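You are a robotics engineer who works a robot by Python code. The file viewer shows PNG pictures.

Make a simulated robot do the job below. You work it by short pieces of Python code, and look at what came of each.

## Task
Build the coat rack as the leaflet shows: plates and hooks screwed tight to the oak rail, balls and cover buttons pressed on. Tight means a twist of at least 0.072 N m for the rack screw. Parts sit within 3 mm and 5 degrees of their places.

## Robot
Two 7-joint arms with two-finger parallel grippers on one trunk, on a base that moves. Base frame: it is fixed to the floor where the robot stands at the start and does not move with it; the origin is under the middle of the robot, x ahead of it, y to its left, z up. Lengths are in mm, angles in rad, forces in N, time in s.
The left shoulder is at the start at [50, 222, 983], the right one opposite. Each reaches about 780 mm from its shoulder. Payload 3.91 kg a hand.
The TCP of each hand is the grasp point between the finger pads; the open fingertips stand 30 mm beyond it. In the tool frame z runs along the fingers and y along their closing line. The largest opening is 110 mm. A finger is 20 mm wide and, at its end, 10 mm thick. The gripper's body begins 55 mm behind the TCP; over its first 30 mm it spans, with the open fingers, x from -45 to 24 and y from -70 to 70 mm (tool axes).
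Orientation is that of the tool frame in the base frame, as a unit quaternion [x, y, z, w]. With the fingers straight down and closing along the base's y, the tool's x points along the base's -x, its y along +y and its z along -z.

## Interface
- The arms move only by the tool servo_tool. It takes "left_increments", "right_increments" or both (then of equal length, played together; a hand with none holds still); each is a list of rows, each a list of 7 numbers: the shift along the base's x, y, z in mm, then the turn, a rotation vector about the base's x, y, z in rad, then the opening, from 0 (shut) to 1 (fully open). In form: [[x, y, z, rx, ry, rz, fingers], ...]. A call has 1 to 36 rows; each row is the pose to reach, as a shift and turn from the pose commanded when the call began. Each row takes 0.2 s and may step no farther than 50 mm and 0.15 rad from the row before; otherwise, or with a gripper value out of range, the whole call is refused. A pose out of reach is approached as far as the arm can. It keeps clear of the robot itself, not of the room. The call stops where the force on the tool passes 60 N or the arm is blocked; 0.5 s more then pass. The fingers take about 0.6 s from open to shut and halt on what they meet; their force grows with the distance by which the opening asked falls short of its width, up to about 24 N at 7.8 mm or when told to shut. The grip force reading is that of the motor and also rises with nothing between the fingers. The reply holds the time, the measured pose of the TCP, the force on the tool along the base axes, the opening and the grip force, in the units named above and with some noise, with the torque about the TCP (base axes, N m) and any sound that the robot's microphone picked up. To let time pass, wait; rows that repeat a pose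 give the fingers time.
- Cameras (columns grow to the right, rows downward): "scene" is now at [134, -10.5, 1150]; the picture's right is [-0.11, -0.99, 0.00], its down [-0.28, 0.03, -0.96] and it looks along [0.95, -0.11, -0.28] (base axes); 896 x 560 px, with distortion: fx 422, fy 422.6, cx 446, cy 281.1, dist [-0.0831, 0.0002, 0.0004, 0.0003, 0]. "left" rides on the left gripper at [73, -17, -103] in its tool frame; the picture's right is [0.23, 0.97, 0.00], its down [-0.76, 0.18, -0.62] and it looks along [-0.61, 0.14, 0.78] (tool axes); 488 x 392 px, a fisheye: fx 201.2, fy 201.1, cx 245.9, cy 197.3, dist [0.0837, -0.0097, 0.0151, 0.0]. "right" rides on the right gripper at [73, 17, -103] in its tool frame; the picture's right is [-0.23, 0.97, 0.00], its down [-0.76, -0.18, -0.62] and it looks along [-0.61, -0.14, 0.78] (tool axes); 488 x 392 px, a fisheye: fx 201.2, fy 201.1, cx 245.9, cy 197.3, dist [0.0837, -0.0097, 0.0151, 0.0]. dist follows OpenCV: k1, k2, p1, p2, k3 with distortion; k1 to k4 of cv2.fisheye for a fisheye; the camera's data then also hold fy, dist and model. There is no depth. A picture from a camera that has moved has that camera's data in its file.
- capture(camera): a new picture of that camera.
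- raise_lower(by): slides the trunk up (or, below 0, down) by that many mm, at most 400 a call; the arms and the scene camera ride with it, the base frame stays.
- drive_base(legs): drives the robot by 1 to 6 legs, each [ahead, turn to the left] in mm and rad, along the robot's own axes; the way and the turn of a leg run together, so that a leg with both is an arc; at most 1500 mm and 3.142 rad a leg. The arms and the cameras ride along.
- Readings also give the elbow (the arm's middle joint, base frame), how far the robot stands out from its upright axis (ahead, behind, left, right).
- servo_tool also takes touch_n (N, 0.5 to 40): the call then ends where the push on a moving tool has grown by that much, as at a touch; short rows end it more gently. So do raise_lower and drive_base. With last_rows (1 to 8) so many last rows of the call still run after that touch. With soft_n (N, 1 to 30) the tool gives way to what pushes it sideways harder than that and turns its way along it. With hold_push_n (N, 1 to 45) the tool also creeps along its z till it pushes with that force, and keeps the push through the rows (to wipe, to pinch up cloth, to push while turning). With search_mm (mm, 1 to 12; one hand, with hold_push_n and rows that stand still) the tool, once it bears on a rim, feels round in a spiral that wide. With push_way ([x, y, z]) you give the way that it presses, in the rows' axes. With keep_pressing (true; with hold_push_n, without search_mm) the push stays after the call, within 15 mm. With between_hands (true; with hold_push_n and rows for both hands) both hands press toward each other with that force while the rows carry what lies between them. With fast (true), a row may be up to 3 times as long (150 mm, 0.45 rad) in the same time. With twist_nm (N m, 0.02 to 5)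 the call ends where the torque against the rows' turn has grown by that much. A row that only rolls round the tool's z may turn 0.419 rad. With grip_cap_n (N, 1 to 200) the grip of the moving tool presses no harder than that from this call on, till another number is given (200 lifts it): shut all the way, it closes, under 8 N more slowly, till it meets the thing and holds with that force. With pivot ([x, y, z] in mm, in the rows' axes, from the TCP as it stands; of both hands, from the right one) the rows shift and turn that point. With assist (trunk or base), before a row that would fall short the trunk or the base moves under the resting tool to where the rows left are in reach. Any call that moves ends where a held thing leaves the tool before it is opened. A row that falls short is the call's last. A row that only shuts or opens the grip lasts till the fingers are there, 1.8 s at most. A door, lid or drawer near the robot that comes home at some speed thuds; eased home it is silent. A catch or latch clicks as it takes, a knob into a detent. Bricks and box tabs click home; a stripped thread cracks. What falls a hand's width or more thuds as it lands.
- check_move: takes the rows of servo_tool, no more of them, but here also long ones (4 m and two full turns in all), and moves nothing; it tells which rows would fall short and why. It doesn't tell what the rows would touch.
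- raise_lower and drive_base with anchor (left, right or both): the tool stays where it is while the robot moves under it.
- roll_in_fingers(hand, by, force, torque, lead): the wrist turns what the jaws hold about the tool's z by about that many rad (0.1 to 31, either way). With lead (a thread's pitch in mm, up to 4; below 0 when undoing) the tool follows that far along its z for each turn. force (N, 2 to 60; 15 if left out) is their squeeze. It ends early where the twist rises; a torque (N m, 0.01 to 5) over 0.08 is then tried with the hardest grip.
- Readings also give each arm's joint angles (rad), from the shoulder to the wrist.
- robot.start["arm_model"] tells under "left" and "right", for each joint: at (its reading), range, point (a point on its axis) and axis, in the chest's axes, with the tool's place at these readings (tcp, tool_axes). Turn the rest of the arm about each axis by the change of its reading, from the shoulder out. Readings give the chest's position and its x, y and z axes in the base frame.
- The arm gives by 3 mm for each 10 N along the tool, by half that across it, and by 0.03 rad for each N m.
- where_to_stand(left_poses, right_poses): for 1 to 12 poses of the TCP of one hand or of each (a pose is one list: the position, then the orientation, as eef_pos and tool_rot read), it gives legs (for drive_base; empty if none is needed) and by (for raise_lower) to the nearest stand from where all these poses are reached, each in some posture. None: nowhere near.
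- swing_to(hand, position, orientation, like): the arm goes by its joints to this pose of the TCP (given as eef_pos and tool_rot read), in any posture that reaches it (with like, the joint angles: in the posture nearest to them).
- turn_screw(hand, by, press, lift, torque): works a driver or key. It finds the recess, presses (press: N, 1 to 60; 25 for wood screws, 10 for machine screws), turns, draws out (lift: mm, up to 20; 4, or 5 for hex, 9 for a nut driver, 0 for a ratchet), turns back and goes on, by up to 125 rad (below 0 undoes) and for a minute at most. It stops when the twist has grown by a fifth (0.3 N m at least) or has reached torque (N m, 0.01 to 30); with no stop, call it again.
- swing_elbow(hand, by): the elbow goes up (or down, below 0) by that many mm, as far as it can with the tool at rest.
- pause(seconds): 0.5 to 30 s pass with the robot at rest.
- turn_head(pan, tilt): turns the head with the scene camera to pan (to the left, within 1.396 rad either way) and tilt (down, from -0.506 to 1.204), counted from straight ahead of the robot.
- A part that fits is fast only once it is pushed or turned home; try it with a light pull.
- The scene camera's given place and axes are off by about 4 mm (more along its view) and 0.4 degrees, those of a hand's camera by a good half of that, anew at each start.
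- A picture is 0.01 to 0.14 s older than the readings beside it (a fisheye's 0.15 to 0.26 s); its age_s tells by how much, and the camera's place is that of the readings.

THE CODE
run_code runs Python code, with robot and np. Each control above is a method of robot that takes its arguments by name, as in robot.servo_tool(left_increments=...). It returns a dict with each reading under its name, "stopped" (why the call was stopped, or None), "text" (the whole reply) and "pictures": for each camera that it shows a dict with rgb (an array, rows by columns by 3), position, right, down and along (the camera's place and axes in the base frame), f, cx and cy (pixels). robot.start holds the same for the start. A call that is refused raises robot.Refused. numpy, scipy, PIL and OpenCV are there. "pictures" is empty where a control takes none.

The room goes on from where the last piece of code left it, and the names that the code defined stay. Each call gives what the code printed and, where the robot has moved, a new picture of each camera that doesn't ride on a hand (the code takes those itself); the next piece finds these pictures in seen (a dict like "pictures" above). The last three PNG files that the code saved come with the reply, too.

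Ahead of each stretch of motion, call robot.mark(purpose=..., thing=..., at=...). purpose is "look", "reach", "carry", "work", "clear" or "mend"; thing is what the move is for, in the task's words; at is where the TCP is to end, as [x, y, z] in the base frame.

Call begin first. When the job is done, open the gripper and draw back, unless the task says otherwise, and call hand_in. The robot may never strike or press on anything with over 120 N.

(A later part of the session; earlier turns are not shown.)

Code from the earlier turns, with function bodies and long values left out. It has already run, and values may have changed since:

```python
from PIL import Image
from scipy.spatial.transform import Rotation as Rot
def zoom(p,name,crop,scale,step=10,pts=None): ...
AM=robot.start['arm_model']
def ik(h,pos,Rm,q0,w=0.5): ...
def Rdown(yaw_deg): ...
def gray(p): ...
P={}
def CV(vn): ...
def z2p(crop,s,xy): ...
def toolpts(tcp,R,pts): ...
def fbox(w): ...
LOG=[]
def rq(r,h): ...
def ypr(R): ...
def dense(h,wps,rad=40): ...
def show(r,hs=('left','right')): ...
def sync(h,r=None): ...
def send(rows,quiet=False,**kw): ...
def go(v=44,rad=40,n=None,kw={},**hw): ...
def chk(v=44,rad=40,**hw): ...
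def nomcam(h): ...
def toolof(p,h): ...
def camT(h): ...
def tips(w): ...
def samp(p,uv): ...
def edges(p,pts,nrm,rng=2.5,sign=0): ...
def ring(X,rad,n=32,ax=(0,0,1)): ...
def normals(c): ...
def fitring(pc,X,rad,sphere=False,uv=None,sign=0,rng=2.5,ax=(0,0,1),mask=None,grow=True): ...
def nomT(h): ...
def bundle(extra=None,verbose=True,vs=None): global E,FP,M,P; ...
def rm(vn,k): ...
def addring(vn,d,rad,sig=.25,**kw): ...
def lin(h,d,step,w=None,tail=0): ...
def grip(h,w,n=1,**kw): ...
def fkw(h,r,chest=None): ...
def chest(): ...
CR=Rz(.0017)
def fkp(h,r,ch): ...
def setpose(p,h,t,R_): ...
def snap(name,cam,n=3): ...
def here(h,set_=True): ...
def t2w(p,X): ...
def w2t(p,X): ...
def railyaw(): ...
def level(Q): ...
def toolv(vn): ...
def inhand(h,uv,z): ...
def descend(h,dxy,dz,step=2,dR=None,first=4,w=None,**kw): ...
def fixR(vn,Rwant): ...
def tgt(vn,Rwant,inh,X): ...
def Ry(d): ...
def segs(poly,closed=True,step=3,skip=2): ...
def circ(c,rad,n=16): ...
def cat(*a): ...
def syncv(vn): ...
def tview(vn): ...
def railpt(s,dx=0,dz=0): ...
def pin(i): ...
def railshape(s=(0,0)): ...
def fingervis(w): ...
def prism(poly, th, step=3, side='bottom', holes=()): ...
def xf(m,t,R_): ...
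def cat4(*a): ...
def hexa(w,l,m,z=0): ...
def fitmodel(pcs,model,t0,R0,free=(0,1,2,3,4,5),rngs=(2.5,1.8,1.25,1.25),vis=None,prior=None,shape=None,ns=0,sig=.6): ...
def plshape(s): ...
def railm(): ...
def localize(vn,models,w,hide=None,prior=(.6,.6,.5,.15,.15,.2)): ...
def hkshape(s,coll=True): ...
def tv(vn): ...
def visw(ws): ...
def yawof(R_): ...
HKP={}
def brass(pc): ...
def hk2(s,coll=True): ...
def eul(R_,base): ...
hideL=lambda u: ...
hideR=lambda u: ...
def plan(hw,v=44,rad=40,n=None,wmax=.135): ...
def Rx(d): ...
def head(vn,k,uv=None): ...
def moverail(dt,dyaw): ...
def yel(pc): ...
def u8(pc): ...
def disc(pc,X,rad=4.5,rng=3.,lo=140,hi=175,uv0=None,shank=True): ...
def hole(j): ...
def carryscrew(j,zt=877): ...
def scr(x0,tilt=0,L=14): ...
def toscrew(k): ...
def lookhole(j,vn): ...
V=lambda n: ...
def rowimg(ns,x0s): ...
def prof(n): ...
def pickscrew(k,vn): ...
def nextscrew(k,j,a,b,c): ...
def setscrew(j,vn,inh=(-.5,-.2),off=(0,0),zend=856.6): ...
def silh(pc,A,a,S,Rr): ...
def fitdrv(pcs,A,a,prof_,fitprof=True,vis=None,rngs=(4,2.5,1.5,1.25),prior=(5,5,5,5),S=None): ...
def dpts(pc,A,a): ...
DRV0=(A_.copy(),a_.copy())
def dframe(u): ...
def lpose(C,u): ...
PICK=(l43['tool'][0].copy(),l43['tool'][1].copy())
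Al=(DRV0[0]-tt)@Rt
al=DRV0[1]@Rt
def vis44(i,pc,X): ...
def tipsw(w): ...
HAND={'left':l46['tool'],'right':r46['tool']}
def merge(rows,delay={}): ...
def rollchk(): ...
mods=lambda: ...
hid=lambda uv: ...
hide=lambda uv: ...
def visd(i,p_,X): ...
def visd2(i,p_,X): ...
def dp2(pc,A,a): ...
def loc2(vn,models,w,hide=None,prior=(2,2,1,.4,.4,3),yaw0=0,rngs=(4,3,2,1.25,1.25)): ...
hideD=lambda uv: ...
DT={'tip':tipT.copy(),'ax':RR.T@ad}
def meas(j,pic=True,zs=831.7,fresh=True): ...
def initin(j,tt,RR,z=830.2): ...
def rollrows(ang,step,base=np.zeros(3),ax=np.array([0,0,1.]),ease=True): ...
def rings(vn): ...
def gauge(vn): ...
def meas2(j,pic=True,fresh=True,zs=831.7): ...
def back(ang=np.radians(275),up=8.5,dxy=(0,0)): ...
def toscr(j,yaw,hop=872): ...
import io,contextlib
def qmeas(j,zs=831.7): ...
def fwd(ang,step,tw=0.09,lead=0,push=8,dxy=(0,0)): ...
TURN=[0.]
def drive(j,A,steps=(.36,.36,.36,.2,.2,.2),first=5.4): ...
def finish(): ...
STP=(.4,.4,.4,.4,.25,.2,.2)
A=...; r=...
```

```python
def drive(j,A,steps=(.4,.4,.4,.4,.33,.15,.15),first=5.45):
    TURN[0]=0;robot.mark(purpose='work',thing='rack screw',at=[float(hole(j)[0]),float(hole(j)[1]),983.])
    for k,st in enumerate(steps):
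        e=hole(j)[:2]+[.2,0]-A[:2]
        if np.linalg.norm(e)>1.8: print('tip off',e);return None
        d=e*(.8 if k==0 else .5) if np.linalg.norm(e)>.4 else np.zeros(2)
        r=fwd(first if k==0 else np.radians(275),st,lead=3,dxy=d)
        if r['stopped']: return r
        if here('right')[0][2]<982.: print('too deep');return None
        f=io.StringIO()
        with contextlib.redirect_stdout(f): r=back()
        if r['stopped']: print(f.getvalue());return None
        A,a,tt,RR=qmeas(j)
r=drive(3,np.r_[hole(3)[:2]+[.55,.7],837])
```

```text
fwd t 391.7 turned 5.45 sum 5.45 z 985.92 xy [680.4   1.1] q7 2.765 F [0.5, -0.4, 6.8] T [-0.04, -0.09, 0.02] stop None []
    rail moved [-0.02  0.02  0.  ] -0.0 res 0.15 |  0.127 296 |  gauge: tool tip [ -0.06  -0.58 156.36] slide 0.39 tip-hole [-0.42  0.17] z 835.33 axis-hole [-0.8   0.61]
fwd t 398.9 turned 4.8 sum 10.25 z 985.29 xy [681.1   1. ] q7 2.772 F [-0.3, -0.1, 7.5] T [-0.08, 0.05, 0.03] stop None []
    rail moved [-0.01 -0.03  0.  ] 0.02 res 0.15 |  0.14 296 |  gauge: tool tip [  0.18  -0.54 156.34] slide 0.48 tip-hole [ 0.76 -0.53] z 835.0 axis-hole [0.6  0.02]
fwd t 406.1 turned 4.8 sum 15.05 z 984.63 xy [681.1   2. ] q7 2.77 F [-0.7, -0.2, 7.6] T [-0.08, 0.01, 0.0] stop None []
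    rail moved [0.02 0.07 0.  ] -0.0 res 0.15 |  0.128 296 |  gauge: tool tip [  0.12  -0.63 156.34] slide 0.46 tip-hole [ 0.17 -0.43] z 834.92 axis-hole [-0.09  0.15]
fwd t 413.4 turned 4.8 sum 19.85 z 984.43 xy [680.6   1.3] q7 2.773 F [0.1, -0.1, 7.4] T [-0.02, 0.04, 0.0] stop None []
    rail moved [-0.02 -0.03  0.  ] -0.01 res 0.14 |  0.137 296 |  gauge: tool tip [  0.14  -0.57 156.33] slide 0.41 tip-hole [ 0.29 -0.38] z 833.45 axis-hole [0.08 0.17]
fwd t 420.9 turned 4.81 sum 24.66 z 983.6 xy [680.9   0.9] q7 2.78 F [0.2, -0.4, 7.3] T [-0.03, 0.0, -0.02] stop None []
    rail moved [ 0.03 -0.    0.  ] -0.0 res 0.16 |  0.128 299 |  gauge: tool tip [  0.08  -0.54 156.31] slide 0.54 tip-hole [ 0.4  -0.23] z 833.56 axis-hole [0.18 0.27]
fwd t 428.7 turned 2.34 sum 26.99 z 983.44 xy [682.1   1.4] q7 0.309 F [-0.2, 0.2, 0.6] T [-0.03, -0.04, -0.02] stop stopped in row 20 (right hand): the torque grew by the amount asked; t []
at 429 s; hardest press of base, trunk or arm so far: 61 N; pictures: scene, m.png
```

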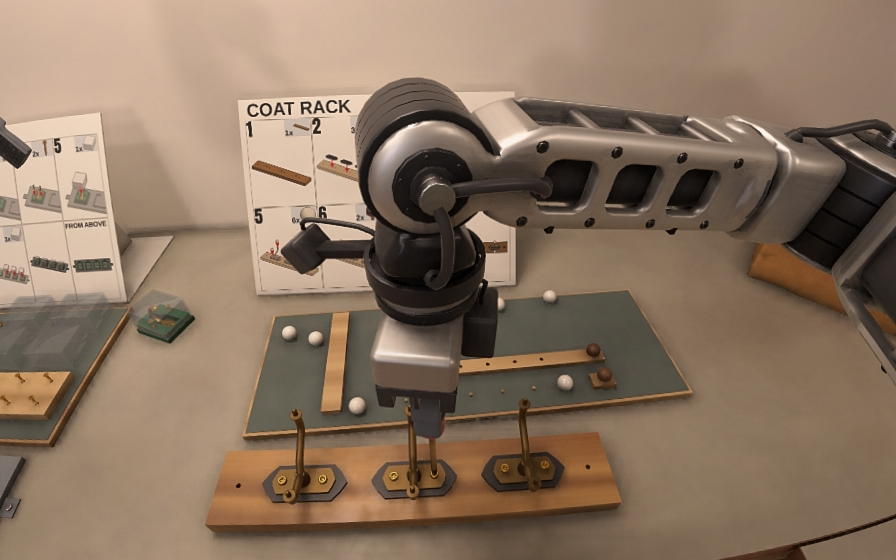

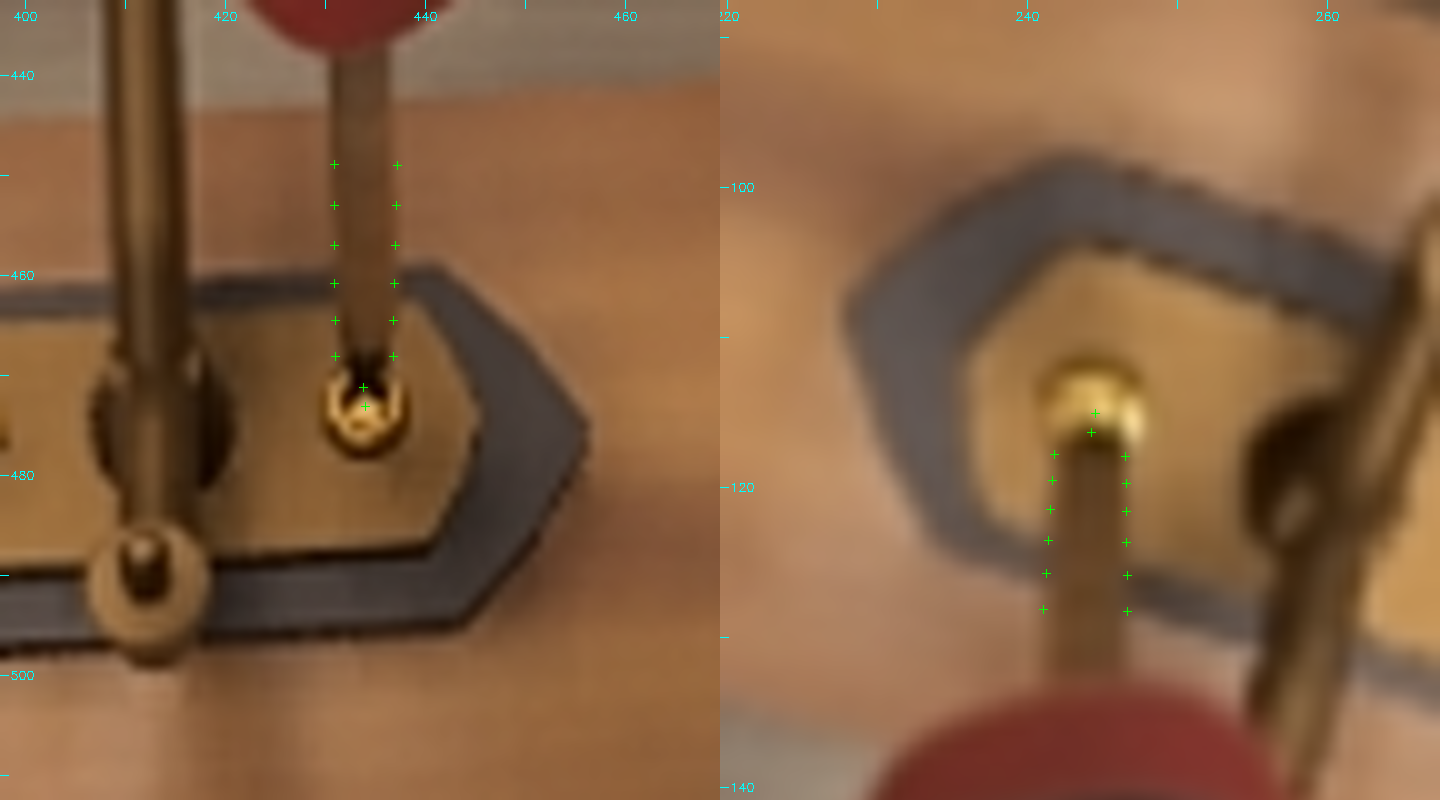

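```python
r=finish()
if r['stopped'] and 'torque' in r['stopped']:
    r=toscr(4,69,hop=850);A,a,tt,RR=meas2(4)
```

```text
fwd t 430.2 turned 0.1 sum 27.09 z 983.36 xy [681.2   1.4] q7 0.412 F [0.2, 0.2, 0.0] T [0.02, -0.04, 0.02] stop stopped in row 6 (right hand): the torque grew by the amount asked; th []
14 rows, roll 174
t 433.1 stopped: None
  right pos [682.8, -70.9, 991.5] cmd [682.1 -71.5 992.5] ypr [69.06 -0.09  0.06] F [0.7, -0.3, -0.7] T [0.01, 0.01, -0.03] w 31.8 g 23.6 q [1.55, 0.53, -1.36, 2.16, -1.48, 1.74, -2.71]
  > right joints allow a turn about the tool's z of: [5.76, -0.175]
  > hardest press of base, trunk or arm so far: 61 N
  > stops so far: 1
rail moved [0.02 0.01 0.  ] -0.03 res 0.16
rm28 loc [ 0.24  0.5  -0.21  0.04 -0.05  0.11] res 0.123 134
tcp [681.66 -72.12 992.32] [69.2  -0.12  0.11] fk [681.9  -71.62 992.11] 
 tip [682.97 -71.96 836.03] hole [681.57 -71.88 826.83] tip-hole [ 1.4  -0.08] 
 tool tip [ -0.22  -0.99 156.3 ] axis at z=10 [ 3.03  0.06 10.34] res 0.15
 head offs px [-0.25 -3.41] [-0.88 -0.61]
 gauge: tool tip [  0.05  -0.92 156.3 ] slide 0.54 tip-hole [ 1.24 -0.32] z 836.02 axis-hole [0.4  0.06]
at 433 s; hardest press of base, trunk or arm so far: 61 N; pictures: scene, m.png
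```

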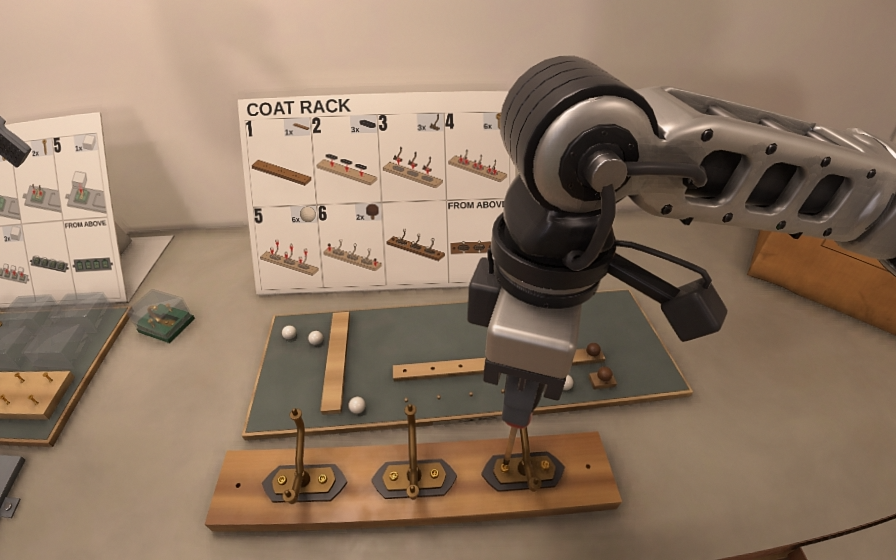

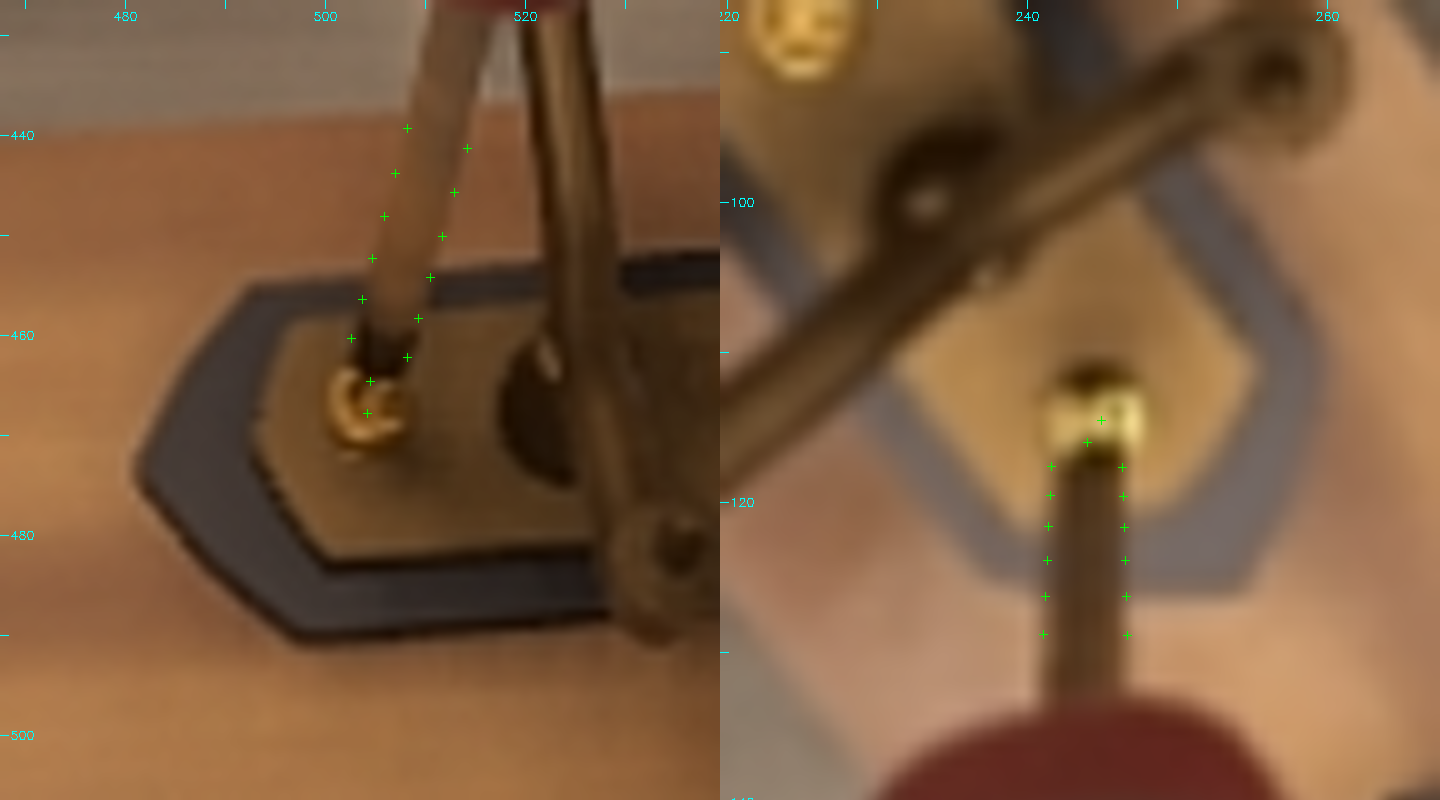

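```python
r=drive(4,np.r_[hole(4)[:2]+[1.1,-.2],836])
```

```text
fwd t 437.3 turned 5.45 sum 5.45 z 985.73 xy [681.9 -71.2] q7 2.733 F [0.2, -0.8, 8.2] T [-0.22, -0.03, 0.02] stop None []
    rail moved [-0.04  0.05  0.  ] 0.0 res 0.16 |  0.141 300 |  gauge: tool tip [  0.06  -0.84 156.31] slide 0.68 tip-hole [ 0.25 -0.4 ] z 835.36 axis-hole [-0.11  0.37]
fwd t 444.6 turned 4.8 sum 10.25 z 985.04 xy [681.2 -70.7] q7 2.74 F [-0.3, -1.5, 7.6] T [-0.27, 0.07, 0.02] stop None []
    rail moved [0.02 0.   0.  ] 0.01 res 0.16 |  0.14 299 |  gauge: tool tip [ -0.05  -0.89 156.3 ] slide 0.57 tip-hole [-0.25 -0.11] z 834.54 axis-hole [-0.72  0.64]
fwd t 451.8 turned 4.8 sum 15.05 z 984.52 xy [681.8 -70.7] q7 2.737 F [-0.5, -0.9, 7.3] T [-0.12, 0.0, -0.02] stop None []
    rail moved [-0.04  0.05  0.  ] 0.0 res 0.14 |  0.132 298 |  gauge: tool tip [  0.16  -0.88 156.31] slide 0.79 tip-hole [ 0.01 -0.1 ] z 834.74 axis-hole [-0.32  0.73]
fwd t 459.2 turned 4.8 sum 19.85 z 984.22 xy [681.9 -72.4] q7 2.733 F [-0.6, 0.3, 4.8] T [-0.07, 0.04, 0.0] stop None []
    rail moved [0.03 0.02 0.  ] -0.01 res 0.18 |  0.133 300 |  gauge: tool tip [  0.19  -0.91 156.29] slide 0.63 tip-hole [ 0.04 -1.  ] z 834.18 axis-hole [-0.26 -0.11]
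fwd t 466.6 turned 4.8 sum 24.65 z 983.6 xy [681.1 -70.6] q7 2.742 F [-1.3, -0.7, 5.5] T [-0.16, 0.03, -0.03] stop None []
    rail moved [0.02 0.   0.  ] 0.0 res 0.15 |  0.133 300 |  gauge: tool tip [ -0.01  -0.85 156.29] slide 0.71 tip-hole [0.39 0.1 ] z 832.93 axis-hole [-0.07  0.82]
fwd t 474.5 turned 2.19 sum 26.84 z 983.51 xy [681.6 -70.4] q7 0.131 F [0.8, 0.5, -0.5] T [0.0, -0.04, 0.02] stop stopped in row 19 (right hand): the torque grew by the amount asked; t []
at 474 s; hardest press of base, trunk or arm so far: 61 N; pictures: scene, m.png
```

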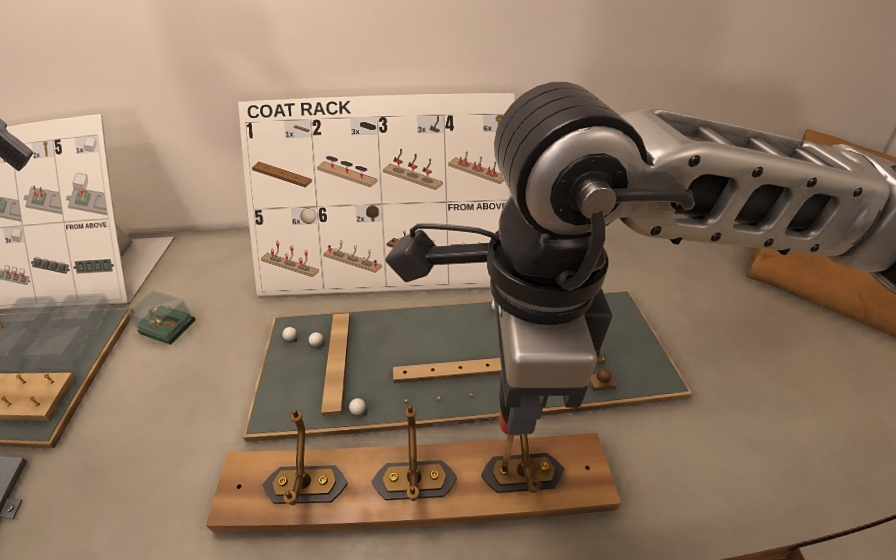

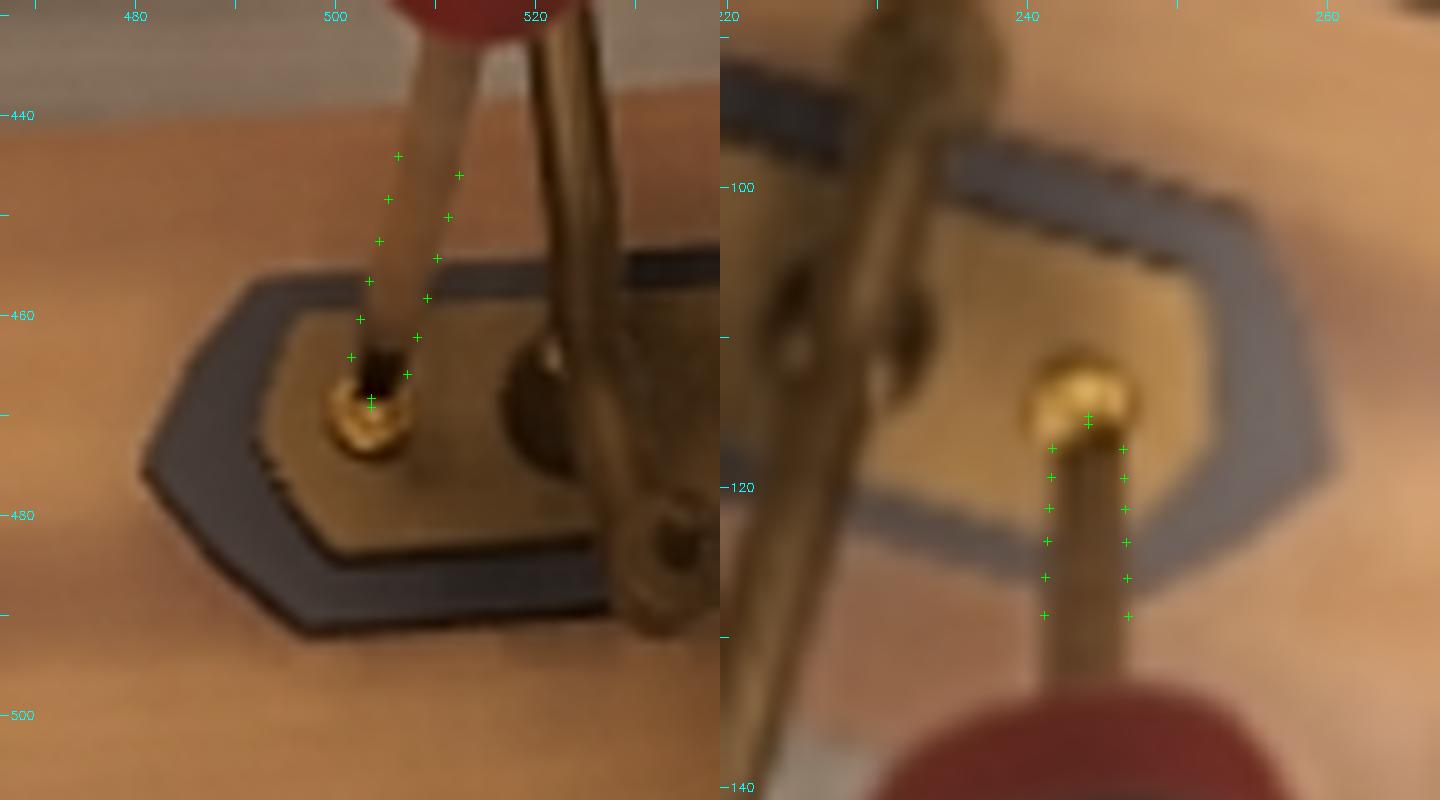

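```python
r=finish()
if r['stopped'] and 'torque' in r['stopped']:
    FKOFF=np.array([0.1,0.3,-0.5]);r=toscr(5,66);print(r['right_elbow']);A,a,tt,RR=meas2(5)
```

```text
fwd t 476.0 turned 0.08 sum 26.93 z 983.42 xy [681. -70.] q7 0.22 F [-0.1, 0.3, -0.1] T [-0.03, -0.01, 0.04] stop stopped in row 5 (right hand): the torque grew by the amount asked; th []
13 rows, roll 164
t 478.7 stopped: None
  right pos [684.1, -112.3, 990.6] cmd [ 682.  -113.3  992.5] ypr [66.08  0.03 -0.16] F [0.4, -0.8, -0.6] T [-0.01, 0.0, 0.02] w 31.8 g 24.5 q [1.54, 0.69, -1.36, 2.22, -1.46, 1.74, -2.75]
  > right joints allow a turn about the tool's z of: [5.76, -0.175]
  > hardest press of base, trunk or arm so far: 61 N
  > stops so far: 1
[657.7, -395.6, 1130.3]
rail moved [-0.06 -0.    0.  ] -0.01 res 0.15
rm34 loc [ 0.2   0.06 -0.17 -0.04 -0.04 -0.31] res 0.21 111
tcp [ 682.84 -113.64  992.45] [66.14  0.08 -0.2 ] fk [ 683.05 -113.58  992.29] 
 tip [ 683.86 -113.8   836.18] hole [ 682.02 -113.76  826.83] tip-hole [ 1.84 -0.05] 
 tool tip [ -0.85  -0.98 156.27] axis at z=10 [ 2.61 -0.   10.31] res 0.22
 head offs px [ 0.9  -2.83] [ 0.61 -0.96]
 gauge: tool tip [ -1.46  -1.12 156.27] slide 1.07 tip-hole [2.21 0.45] z 836.18 axis-hole [ 0.6  -0.43]
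at 479 s; hardest press of base, trunk or arm so far: 61 N; pictures: scene, m.png
```

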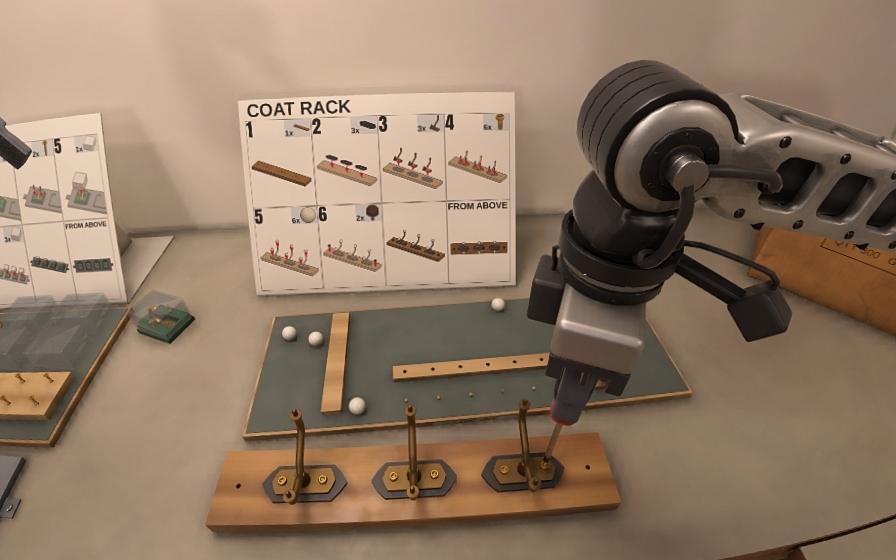

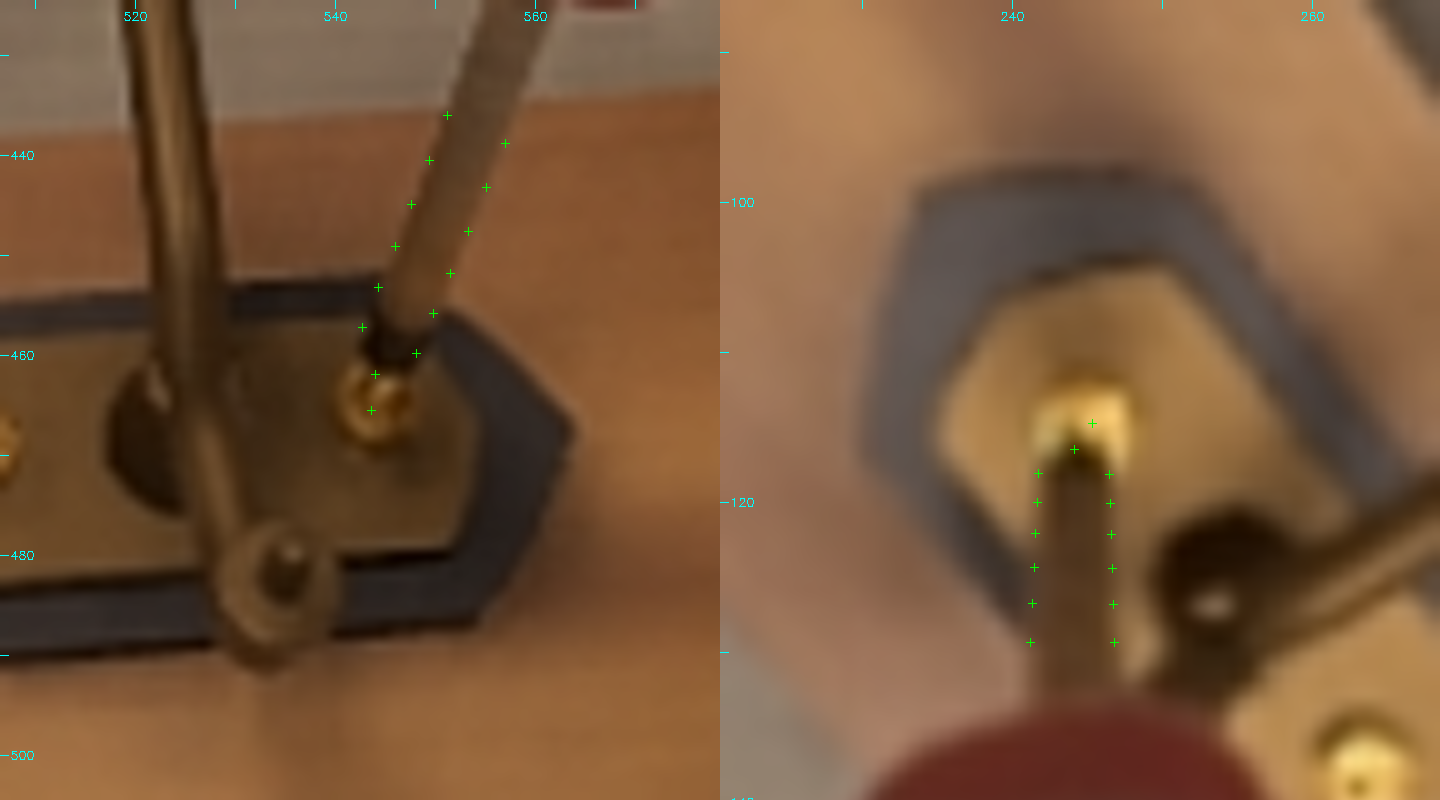

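```python
r=drive(5,np.r_[hole(5)[:2]+[1.85,.35],836])
```

```text
fwd t 482.9 turned 5.45 sum 5.45 z 985.94 xy [ 681.9 -113.7] q7 2.702 F [1.2, -0.1, 5.7] T [-0.08, -0.08, -0.07] stop None []
    rail moved [-0.02  0.05  0.  ] -0.0 res 0.16 |  0.131 296 |  gauge: tool tip [ -0.5   -0.77 156.27] slide 0.94 tip-hole [-0.14 -1.06] z 835.31 axis-hole [-0.94 -0.61]
fwd t 490.2 turned 4.8 sum 10.25 z 985.48 xy [ 681.6 -112.8] q7 2.709 F [0.0, -0.8, 4.9] T [-0.18, -0.05, 0.01] stop None []
    rail moved [-0.01 -0.06  0.  ] -0.01 res 0.18 |  0.129 296 |  gauge: tool tip [ -0.39  -0.73 156.26] slide 0.88 tip-hole [-0.09 -0.63] z 834.48 axis-hole [-0.77 -0.17]
fwd t 497.4 turned 4.8 sum 15.04 z 984.61 xy [ 680.8 -114.1] q7 2.7 F [0.1, -0.5, 4.4] T [-0.08, -0.09, 0.01] stop None []
    rail moved [0.04 0.04 0.  ] -0.0 res 0.17 |  0.129 295 |  gauge: tool tip [ -0.27  -0.71 156.26] slide 0.92 tip-hole [ 0.12 -0.39] z 834.09 axis-hole [-0.46  0.1 ]
fwd t 504.9 turned 4.8 sum 19.84 z 983.69 xy [ 680.9 -113.4] q7 2.707 F [1.0, 0.1, 4.6] T [-0.06, -0.07, -0.02] stop None []
    rail moved [-0.07 -0.05  0.  ] 0.01 res 0.17 |  0.127 297 |  gauge: tool tip [ -0.21  -0.57 156.26] slide 0.88 tip-hole [-0.17  0.39] z 833.9 axis-hole [-0.62  0.79]
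fwd t 512.4 turned 4.8 sum 24.64 z 983.54 xy [ 682.1 -113.8] q7 2.695 F [0.6, 0.3, 5.3] T [-0.03, 0.06, 0.03] stop None []
    rail moved [-0.03  0.11  0.  ] -0.02 res 0.19 |  0.138 294 |  gauge: tool tip [ -0.14  -0.72 156.25] slide 0.98 tip-hole [0.42 0.18] z 833.34 axis-hole [-0.05  0.75]
fwd t 520.2 turned 2.21 sum 26.85 z 983.14 xy [ 682.  -112.2] q7 0.12 F [-0.4, 0.4, 0.3] T [0.03, -0.03, -0.02] stop stopped in row 19 (right hand): the torque grew by the amount asked; t []
at 520 s; hardest press of base, trunk or arm so far: 61 N; pictures: scene, m.png
```

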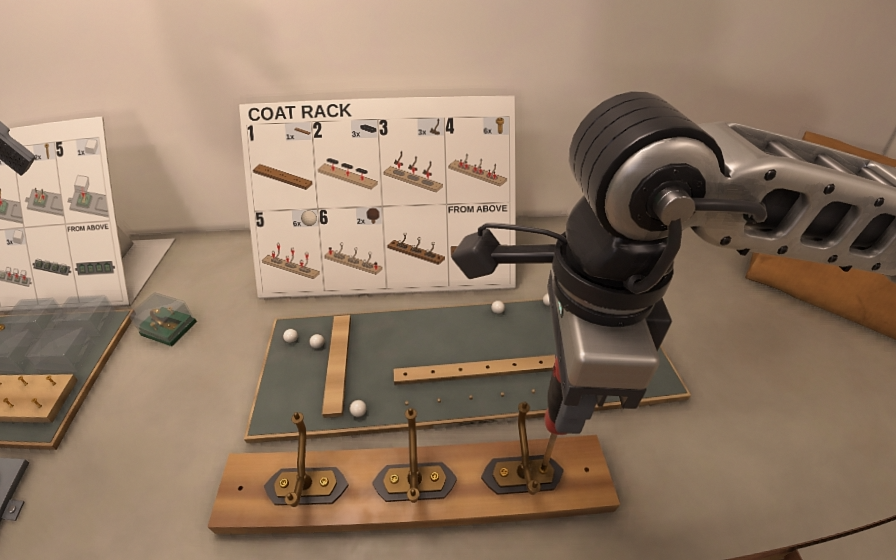

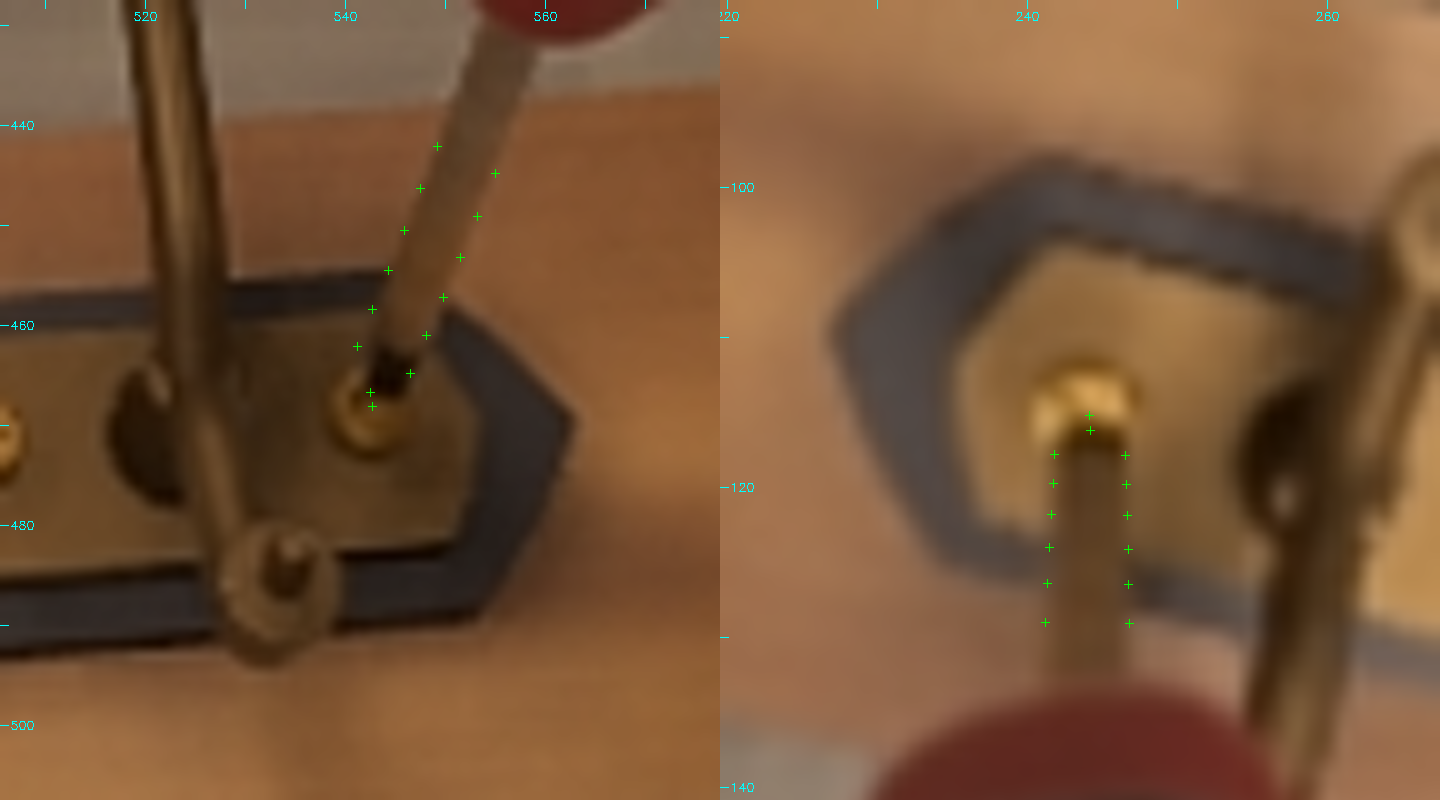

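```python
r=finish()
print(DRV0,PICK,HAND,Al,al,sep='\n')
print(here('left'),here('right'),r['right_elbow'],r['left_elbow'],chest())
```

```text
fwd t 521.8 turned 0.09 sum 26.94 z 983.22 xy [ 681.2 -112. ] q7 0.216 F [0.3, -0.4, -0.4] T [-0.02, -0.01, 0.04] stop stopped in row 6 (right hand): the torque grew by the amount asked; th []
(array([893.02, -48.42, 817.03]), array([ 0.02, -1.  ,  0.07]))
(array([ 895.57, -141.53,  845.81]), array([[-0.02,  1.  ,  0.01],
       [ 0.9 ,  0.02, -0.43],
       [-0.43, -0.  , -0.9 ]]))
{'left': (array([779.59,   5.48, 985.83]), array([[-0.  ,  1.  ,  0.01],
       [ 0.51,  0.01, -0.86],
       [-0.86, -0.  , -0.51]])), 'right': (array([ 781.42,  -56.94, 1005.23]), array([[-0.13,  0.99,  0.  ],
       [ 0.61,  0.08,  0.79],
       [ 0.78,  0.11, -0.61]]))}
[ 96.52  -0.87 -13.65]
[-0.93 -0.    0.37]
(array([ 774.6 ,  344.56, 1160.82]), array([[ 0.  ,  1.  , -0.  ],
       [ 0.82, -0.  , -0.58],
       [-0.58, -0.  , -0.82]])) (array([ 681.19, -111.96,  983.22]), array([[ 0.22,  0.97,  0.01],
       [ 0.97, -0.22, -0.01],
       [-0.01,  0.01, -1.  ]])) [656.7, -391.3, 1121.2] [539.5, 492.6, 1159.9] [ 363.2   -0.1 1139.5]
at 522 s; hardest press of base, trunk or arm so far: 61 N; pictures: scene
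```

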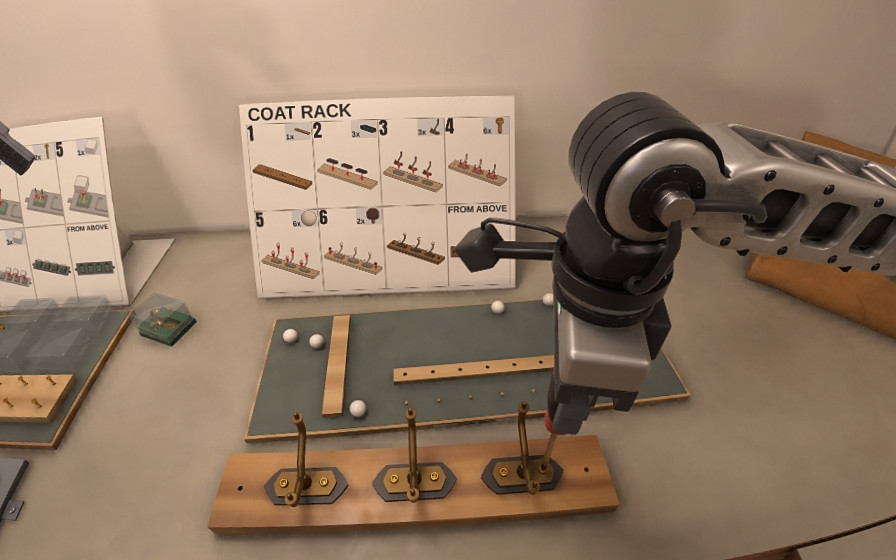

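```python
def pose7(t,R_): return [float(x) for x in np.r_[t,Rot.from_matrix(R_).as_quat()]]
def wts(h,t,R_):
    r=robot.where_to_stand(**{h+'_poses':[pose7(t,R_)]});return r.get('legs'),r.get('by')
print('pick',wts('left',*PICK))
for k,h in(('b1','left'),('b2','left'),('b3','left'),('b4','right'),('b5','right'),('b6','right')):
    for yw in(-88,-178,2): print(k,yw,wts(h,P[k]+[0,0,24],Rdown(yw)),end=' | ')
    print()
print({k:np.round(v,1) for k,v in P.items()})
```

```text
pick ([[0.0, -0.524]], 0.0)
b1 -88 ([[0.0, -0.262]], 0.0) | b1 -178 ([[0.0, -0.262]], 0.0) | b1 2 ([[0.0, -0.262]], 0.0) | 
b2 -88 ([], -100.0) | b2 -178 ([], -100.0) | b2 2 ([], -100.0) | 
b3 -88 ([], 0.0) | b3 -178 ([], 0.0) | b3 2 ([], 0.0) | 
b4 -88 ([[0.0, 0.524]], 0.0) | b4 -178 ([[0.0, 0.524]], 0.0) | b4 2 ([[0.0, 0.524]], 0.0) | 
b5 -88 ([[0.0, 0.524]], 0.0) | b5 -178 ([[0.0, 0.524]], 0.0) | b5 2 ([[0.0, 0.524]], 0.0) | 
b6 -88 ([], 0.0) | b6 -178 ([], 0.0) | b6 2 ([], 0.0) | 
{'eL': array([670.8, 209.2, 819.1]), 'h1': array([672.3, 159.3, 819.1]), 'h2': array([673.7, 117.3, 819.1]), 'h3': array([675.9,  44.3, 819.1]), 'h4': array([677.2,   2.4, 819.1]), 'h5': array([679.5, -70.6, 819.1]), 'h6': array([ 680.8, -112.6,  819.1]), 'eR': array([ 682.3, -162.5,  819.1]), 'A1': array([839.5,  76.7, 815.6]), 'A2': array([860.5,  77.9, 815.6]), 'A3': array([881.4,  79.1, 815.6]), 'B1': array([787.2,  24. , 819.3]), 'B2': array([787.3,   3.1, 819.7]), 'B3': array([787.5, -17.9, 819.9]), 'C1': array([ 889.4, -277.4,  815.6]), 'C2': array([ 910.3, -278.3,  815.6]), 'C3': array([ 931.3, -279.3,  815.6]), 'HL1': array([788.6, 164.9, 815.2]), 'HM1': array([881.8,  30.5, 815.2]), 'HM2': array([891.4, -10. , 816. ]), 'HR1': array([ 797.7, -289. ,  815.5]), 'b1': array([894.6, 199.9, 820. ]), 'b2': array([882.9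, 160.2, 819.4]), 'b3': array([772.8,  91.1, 819.8]), 'b4': array([ 936.7, -101.9,  821. ]), 'b5': array([ 949. , -183.5,  820.9]), 'b6': array([ 792.5, -166.5,  820. ]), 't1': array([ 795.2, -216.8,  828.3]), 't2': array([ 834.9, -214.5,  828.6]), 's1': array([821.7,  34.6, 827.4]), 's2': array([823.5,  -1.3, 827.6]), 's3': array([825.5, -37.2, 827.6]), 's4': array([827.4, -73.1, 827.7]), 's5': array([ 829.4, -109.1,  828.1]), 's6': array([ 831.2, -144.8,  827.8]), 'dtip': array([892.2, -48.3, 817.5]), 'dneck': array([ 893.4, -143.7,  823. ]), 'HLs': array([799.7, 199.4, 850.8]), 'HLt': array([819.9, 132.5, 876.7]), 'HMt': array([922.6,  20. , 878. ]), 'HMs': array([856.2,   2.6, 851.8]), 'HRt': array([ 817.2, -249. ,  876.2]), 'HRs': array([ 819.5, -318.6,  850.5]), 'rc1': array([629.7, 230.6, 819.1]), 'rc2': array([ 642.5, -187.5,  819.1]), 'rc3': array([ 722.3, -185.7,  819.1]), 'rc4': array([709.4, 234.1, 819.1]), 'tc1': array([741.7, 224.4, 810.2]), 'tc2': array([ 772.2, -332.2,  809.1]), 'HR2': array([ 839.5, -287.5,  815.6]), 'HL2': array([828.5, 174.8, 814.3])}
at 522 s; hardest press of base, trunk or arm so far: 61 N; pictures: scene
```

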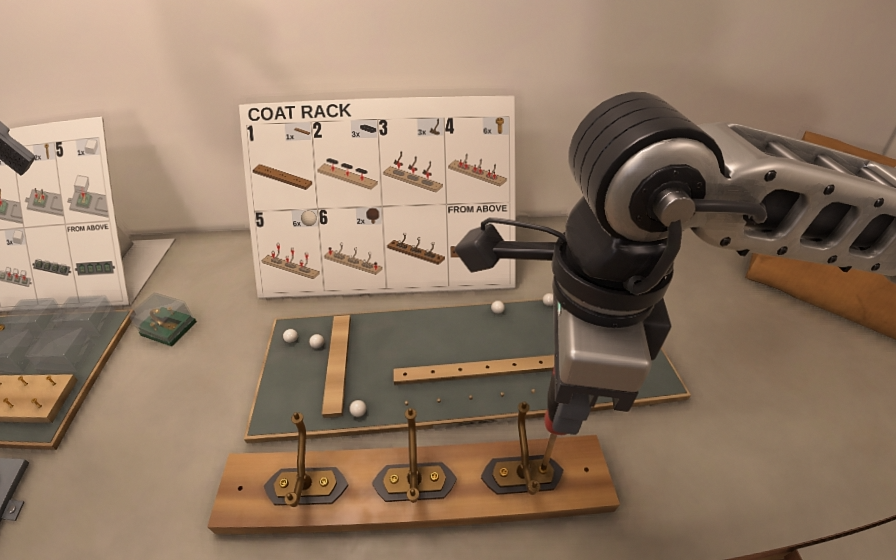

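```python
def reach(h,t,R_,cz,q0):
    ch=np.array([363.2,-.1,cz]);q,e=ik(h,CR.T@(np.array(t)-ch),CR.T@R_,np.array(q0),w=.3);return q,e
qL0=[1.2,.5,-1.2,1.2,1.4,-1.5,0];qR0=[1.5,.5,-1.3,1.3,-1.4,1.5,0]
print(np.round(AM['right']['range'],2).tolist());print(np.round(AM['left']['range'],2).tolist())
print([ (round(r_['clock']),r_['left_joint angles']) for r_,c_ in LOG if np.linalg.norm(c_['left'][0]-PICK[0])<6][:2])
for cz in(1139,1060,986):
    print(cz)
    q,e=reach('left',*PICK,cz,[1.6,.2,-1.2,.6,1.4,-1.2,-1]);print(' pick',q.round(2),round(e,1))
    for k,h in(('b1','left'),('b4','right'),('b5','right')):
        q,e=reach(h,P[k]+[0,0,24],Rdown(-88),cz,qL0 if h=='left' else qR0);print(' ',k,q.round(2),round(e,1))
```

```text
[[-1.15, 2.97], [-0.4, 2.57], [-2.57, 2.57], [0.03, 2.51], [-2.86, 2.86], [-2.01, 2.01], [-3.0, 3.0]]
[[-1.15, 2.97], [-0.4, 2.57], [-2.57, 2.57], [0.03, 2.51], [-2.86, 2.86], [-2.01, 2.01], [-3.0, 3.0]]
[(131, [1.609, -0.162, -1.506, 0.754, 1.82, -1.288, -0.667]), (132, [1.609, -0.162, -1.504, 0.754, 1.82, -1.288, -0.667])]
1139
 pick [ 1.24 -0.24 -1.31  0.6   1.43 -1.17 -0.82] 0.0
  b1 [ 1.24  0.57 -1.36  1.28  1.3  -1.51 -0.85] 0.0
  b4 [ 1.38  0.21 -1.59  0.88 -1.67  1.41 -0.93] 0.0
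  b5 [ 1.38  0.36 -1.57  0.88 -1.66  1.4  -1.08] 0.0
1060
 pick [ 1.37 -0.18 -1.29  0.75  1.48 -1.29 -0.7 ] 0.0
  b1 [ 1.35  0.59 -1.3   1.34  1.36 -1.67 -0.82] 0.0
  b4 [ 1.51  0.25 -1.54  0.96 -1.63  1.55 -0.89] 0.0
  b5 [ 1.51  0.4  -1.53  0.96 -1.63  1.55 -1.04] 0.0
986
 pick [ 1.5  -0.18 -1.24  0.75  1.53 -1.4  -0.65] 0.0
  b1 [ 1.47  0.58 -1.24  1.33  1.42 -1.82 -0.81] 0.0
  b4 [ 1.63  0.24 -1.49  0.95 -1.58  1.68 -0.89] 0.0
  b5 [ 1.63  0.4  -1.49  0.95 -1.59  1.68 -1.05] 0.0
at 522 s; hardest press of base, trunk or arm so far: 61 N; pictures: none, as the robot has not moved
```

```python
t,R=here('right');tl,Rl=here('left');TGh,RGh=HAND['right'];THh,RHh=HAND['left']
def slerp(Ra,Rb,f): return Rot.from_rotvec(Rot.from_matrix(Rb@Ra.T).as_rotvec()*f).as_matrix()@Ra
wr_=[(t+[0,0,9],R,0),(t+[8,0,95],R,0),(np.array([770,-88,1066.]),slerp(R,RGh,.6),0),(TGh,RGh,0)]
SL=THh-62*RHh[:,2]
wl_=[(np.array([778,200,1090.]),slerp(Rl,RHh,.6),42),(SL,RHh,42)]
rr=plan({'right':wr_},v=36,rad=35);rl=plan({'left':wl_},v=36,rad=40)
print(len(rr['right']),len(rl['left']))
rows=merge({**rr,**rl},{'left':max(0,len(rr['right'])-len(rl['left'])+1)})
tipsH=[HKP[i][0]+HKP[i][1]@[40,0,71] for i in range(3)]
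for e in rows['right']:
    Rk=Rot.from_rotvec(e[3:6]).as_matrix()@R;tp=t+e[:3]+Rk@[0,0,156.3];print(tp.round(0),round(min(np.linalg.norm(tp-q) for q in tipsH)),end='; ')
print(robot.check_move(left_increments=rows['left'].round(4).tolist(),right_increments=rows['right'].round(4).tolist())['text'])
```

```text
12 12
[ 684. -113.  846.] 68; [ 687. -113.  882.] 44; [ 700. -102.  913.] 28; [721. -77. 920.] 27; [741. -53. 922.] 50; [759. -29. 925.] 69; [771.  -4. 925.] 64; [779.  20. 922.] 64; [781.  45. 915.] 68; [781.  60. 911.] 74; [782.  66. 909.] 77; [782.  66. 909.] 77; [782.  66. 909.] 77; every row is in reach
at 522 s; hardest press of base, trunk or arm so far: 61 N; pictures: scene
```

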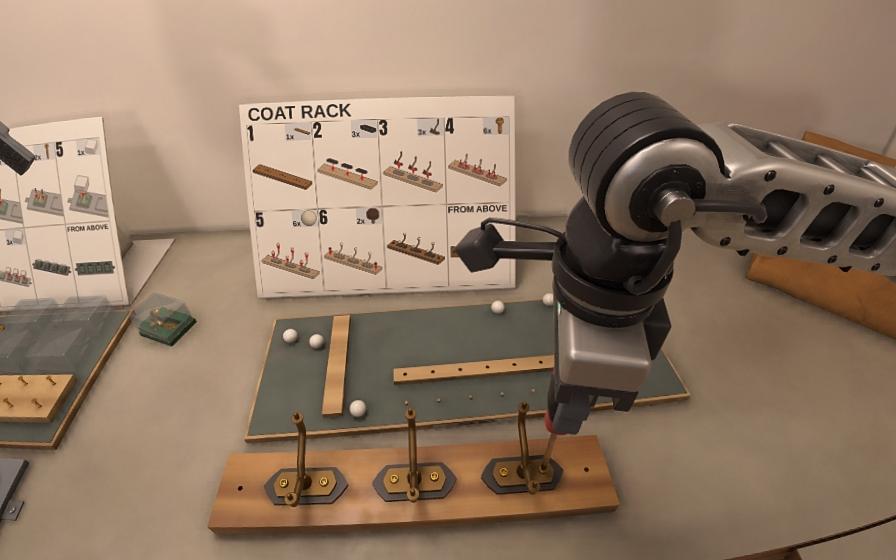

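```python
wr_=[(t+[0,0,9],R,0),(t+[8,0,112],R,0),(np.array([772,-88,1076.]),slerp(R,RGh,.6),0),(TGh,RGh,0)]
rr=plan({'right':wr_},v=36,rad=35)
rows=merge({**rr,**rl},{'left':max(0,len(rr['right'])-len(rl['left'])+1)})
robot.mark(purpose='carry',thing='screwdriver',at=[float(x) for x in TGh])
r=send(rows)
tr_,Rr_=here('right');tl,Rl=here('left');print(tr_,tl)
ps=snap('s_h','scene');pl=snap('l_h','left');pr_=snap('r_h','right')
A=tr_+Rr_@DT['tip'];a=Rr_@DT['ax']
Image.fromarray(zoom(CV('l_h'),None,(130,40,370,260),4,pts=dpts(CV('l_h'),A,a))).save('a.png')
print(gauge('r_h'))
```

```text
t 525.0 stopped: None
  right pos [782.0, -56.4, 1004.4] cmd [ 781.4  -56.9 1005.2] ypr [-82.49  -0.05  51.86] F [-0.1, -0.3, -0.9] T [0.01, 0.02, -0.01] w 31.8 g 24.3 q [1.2, 0.86, -1.17, 1.92, -1.23, 1.0, -0.81]
  left pos [780.3, 58.7, 1016.0] cmd [ 779.2   58.7 1017.7] ypr [-89.63  -0.67 -58.71] F [0.7, -0.1, 0.2] T [-0.01, 0.03, -0.02] w 41.9 g 0.1 q [1.23, 0.92, -1.23, 1.93, 2.06, -0.88, -0.8]
  > left joints allow a turn about the tool's z of: [2.269, -4.363]
  > right joints allow a turn about the tool's z of: [4.887, -2.269]
  > hardest press of base, trunk or arm so far: 61 N
  > stops so far: 1
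[ 780.51  -56.89 1004.48] [ 779.42   59.24 1017.44]
(np.float64(1.1029499428708762), np.float64(0.6275269045699545))
at 525 s; hardest press of base, trunk or arm so far: 61 N; pictures: scene, a.png
```

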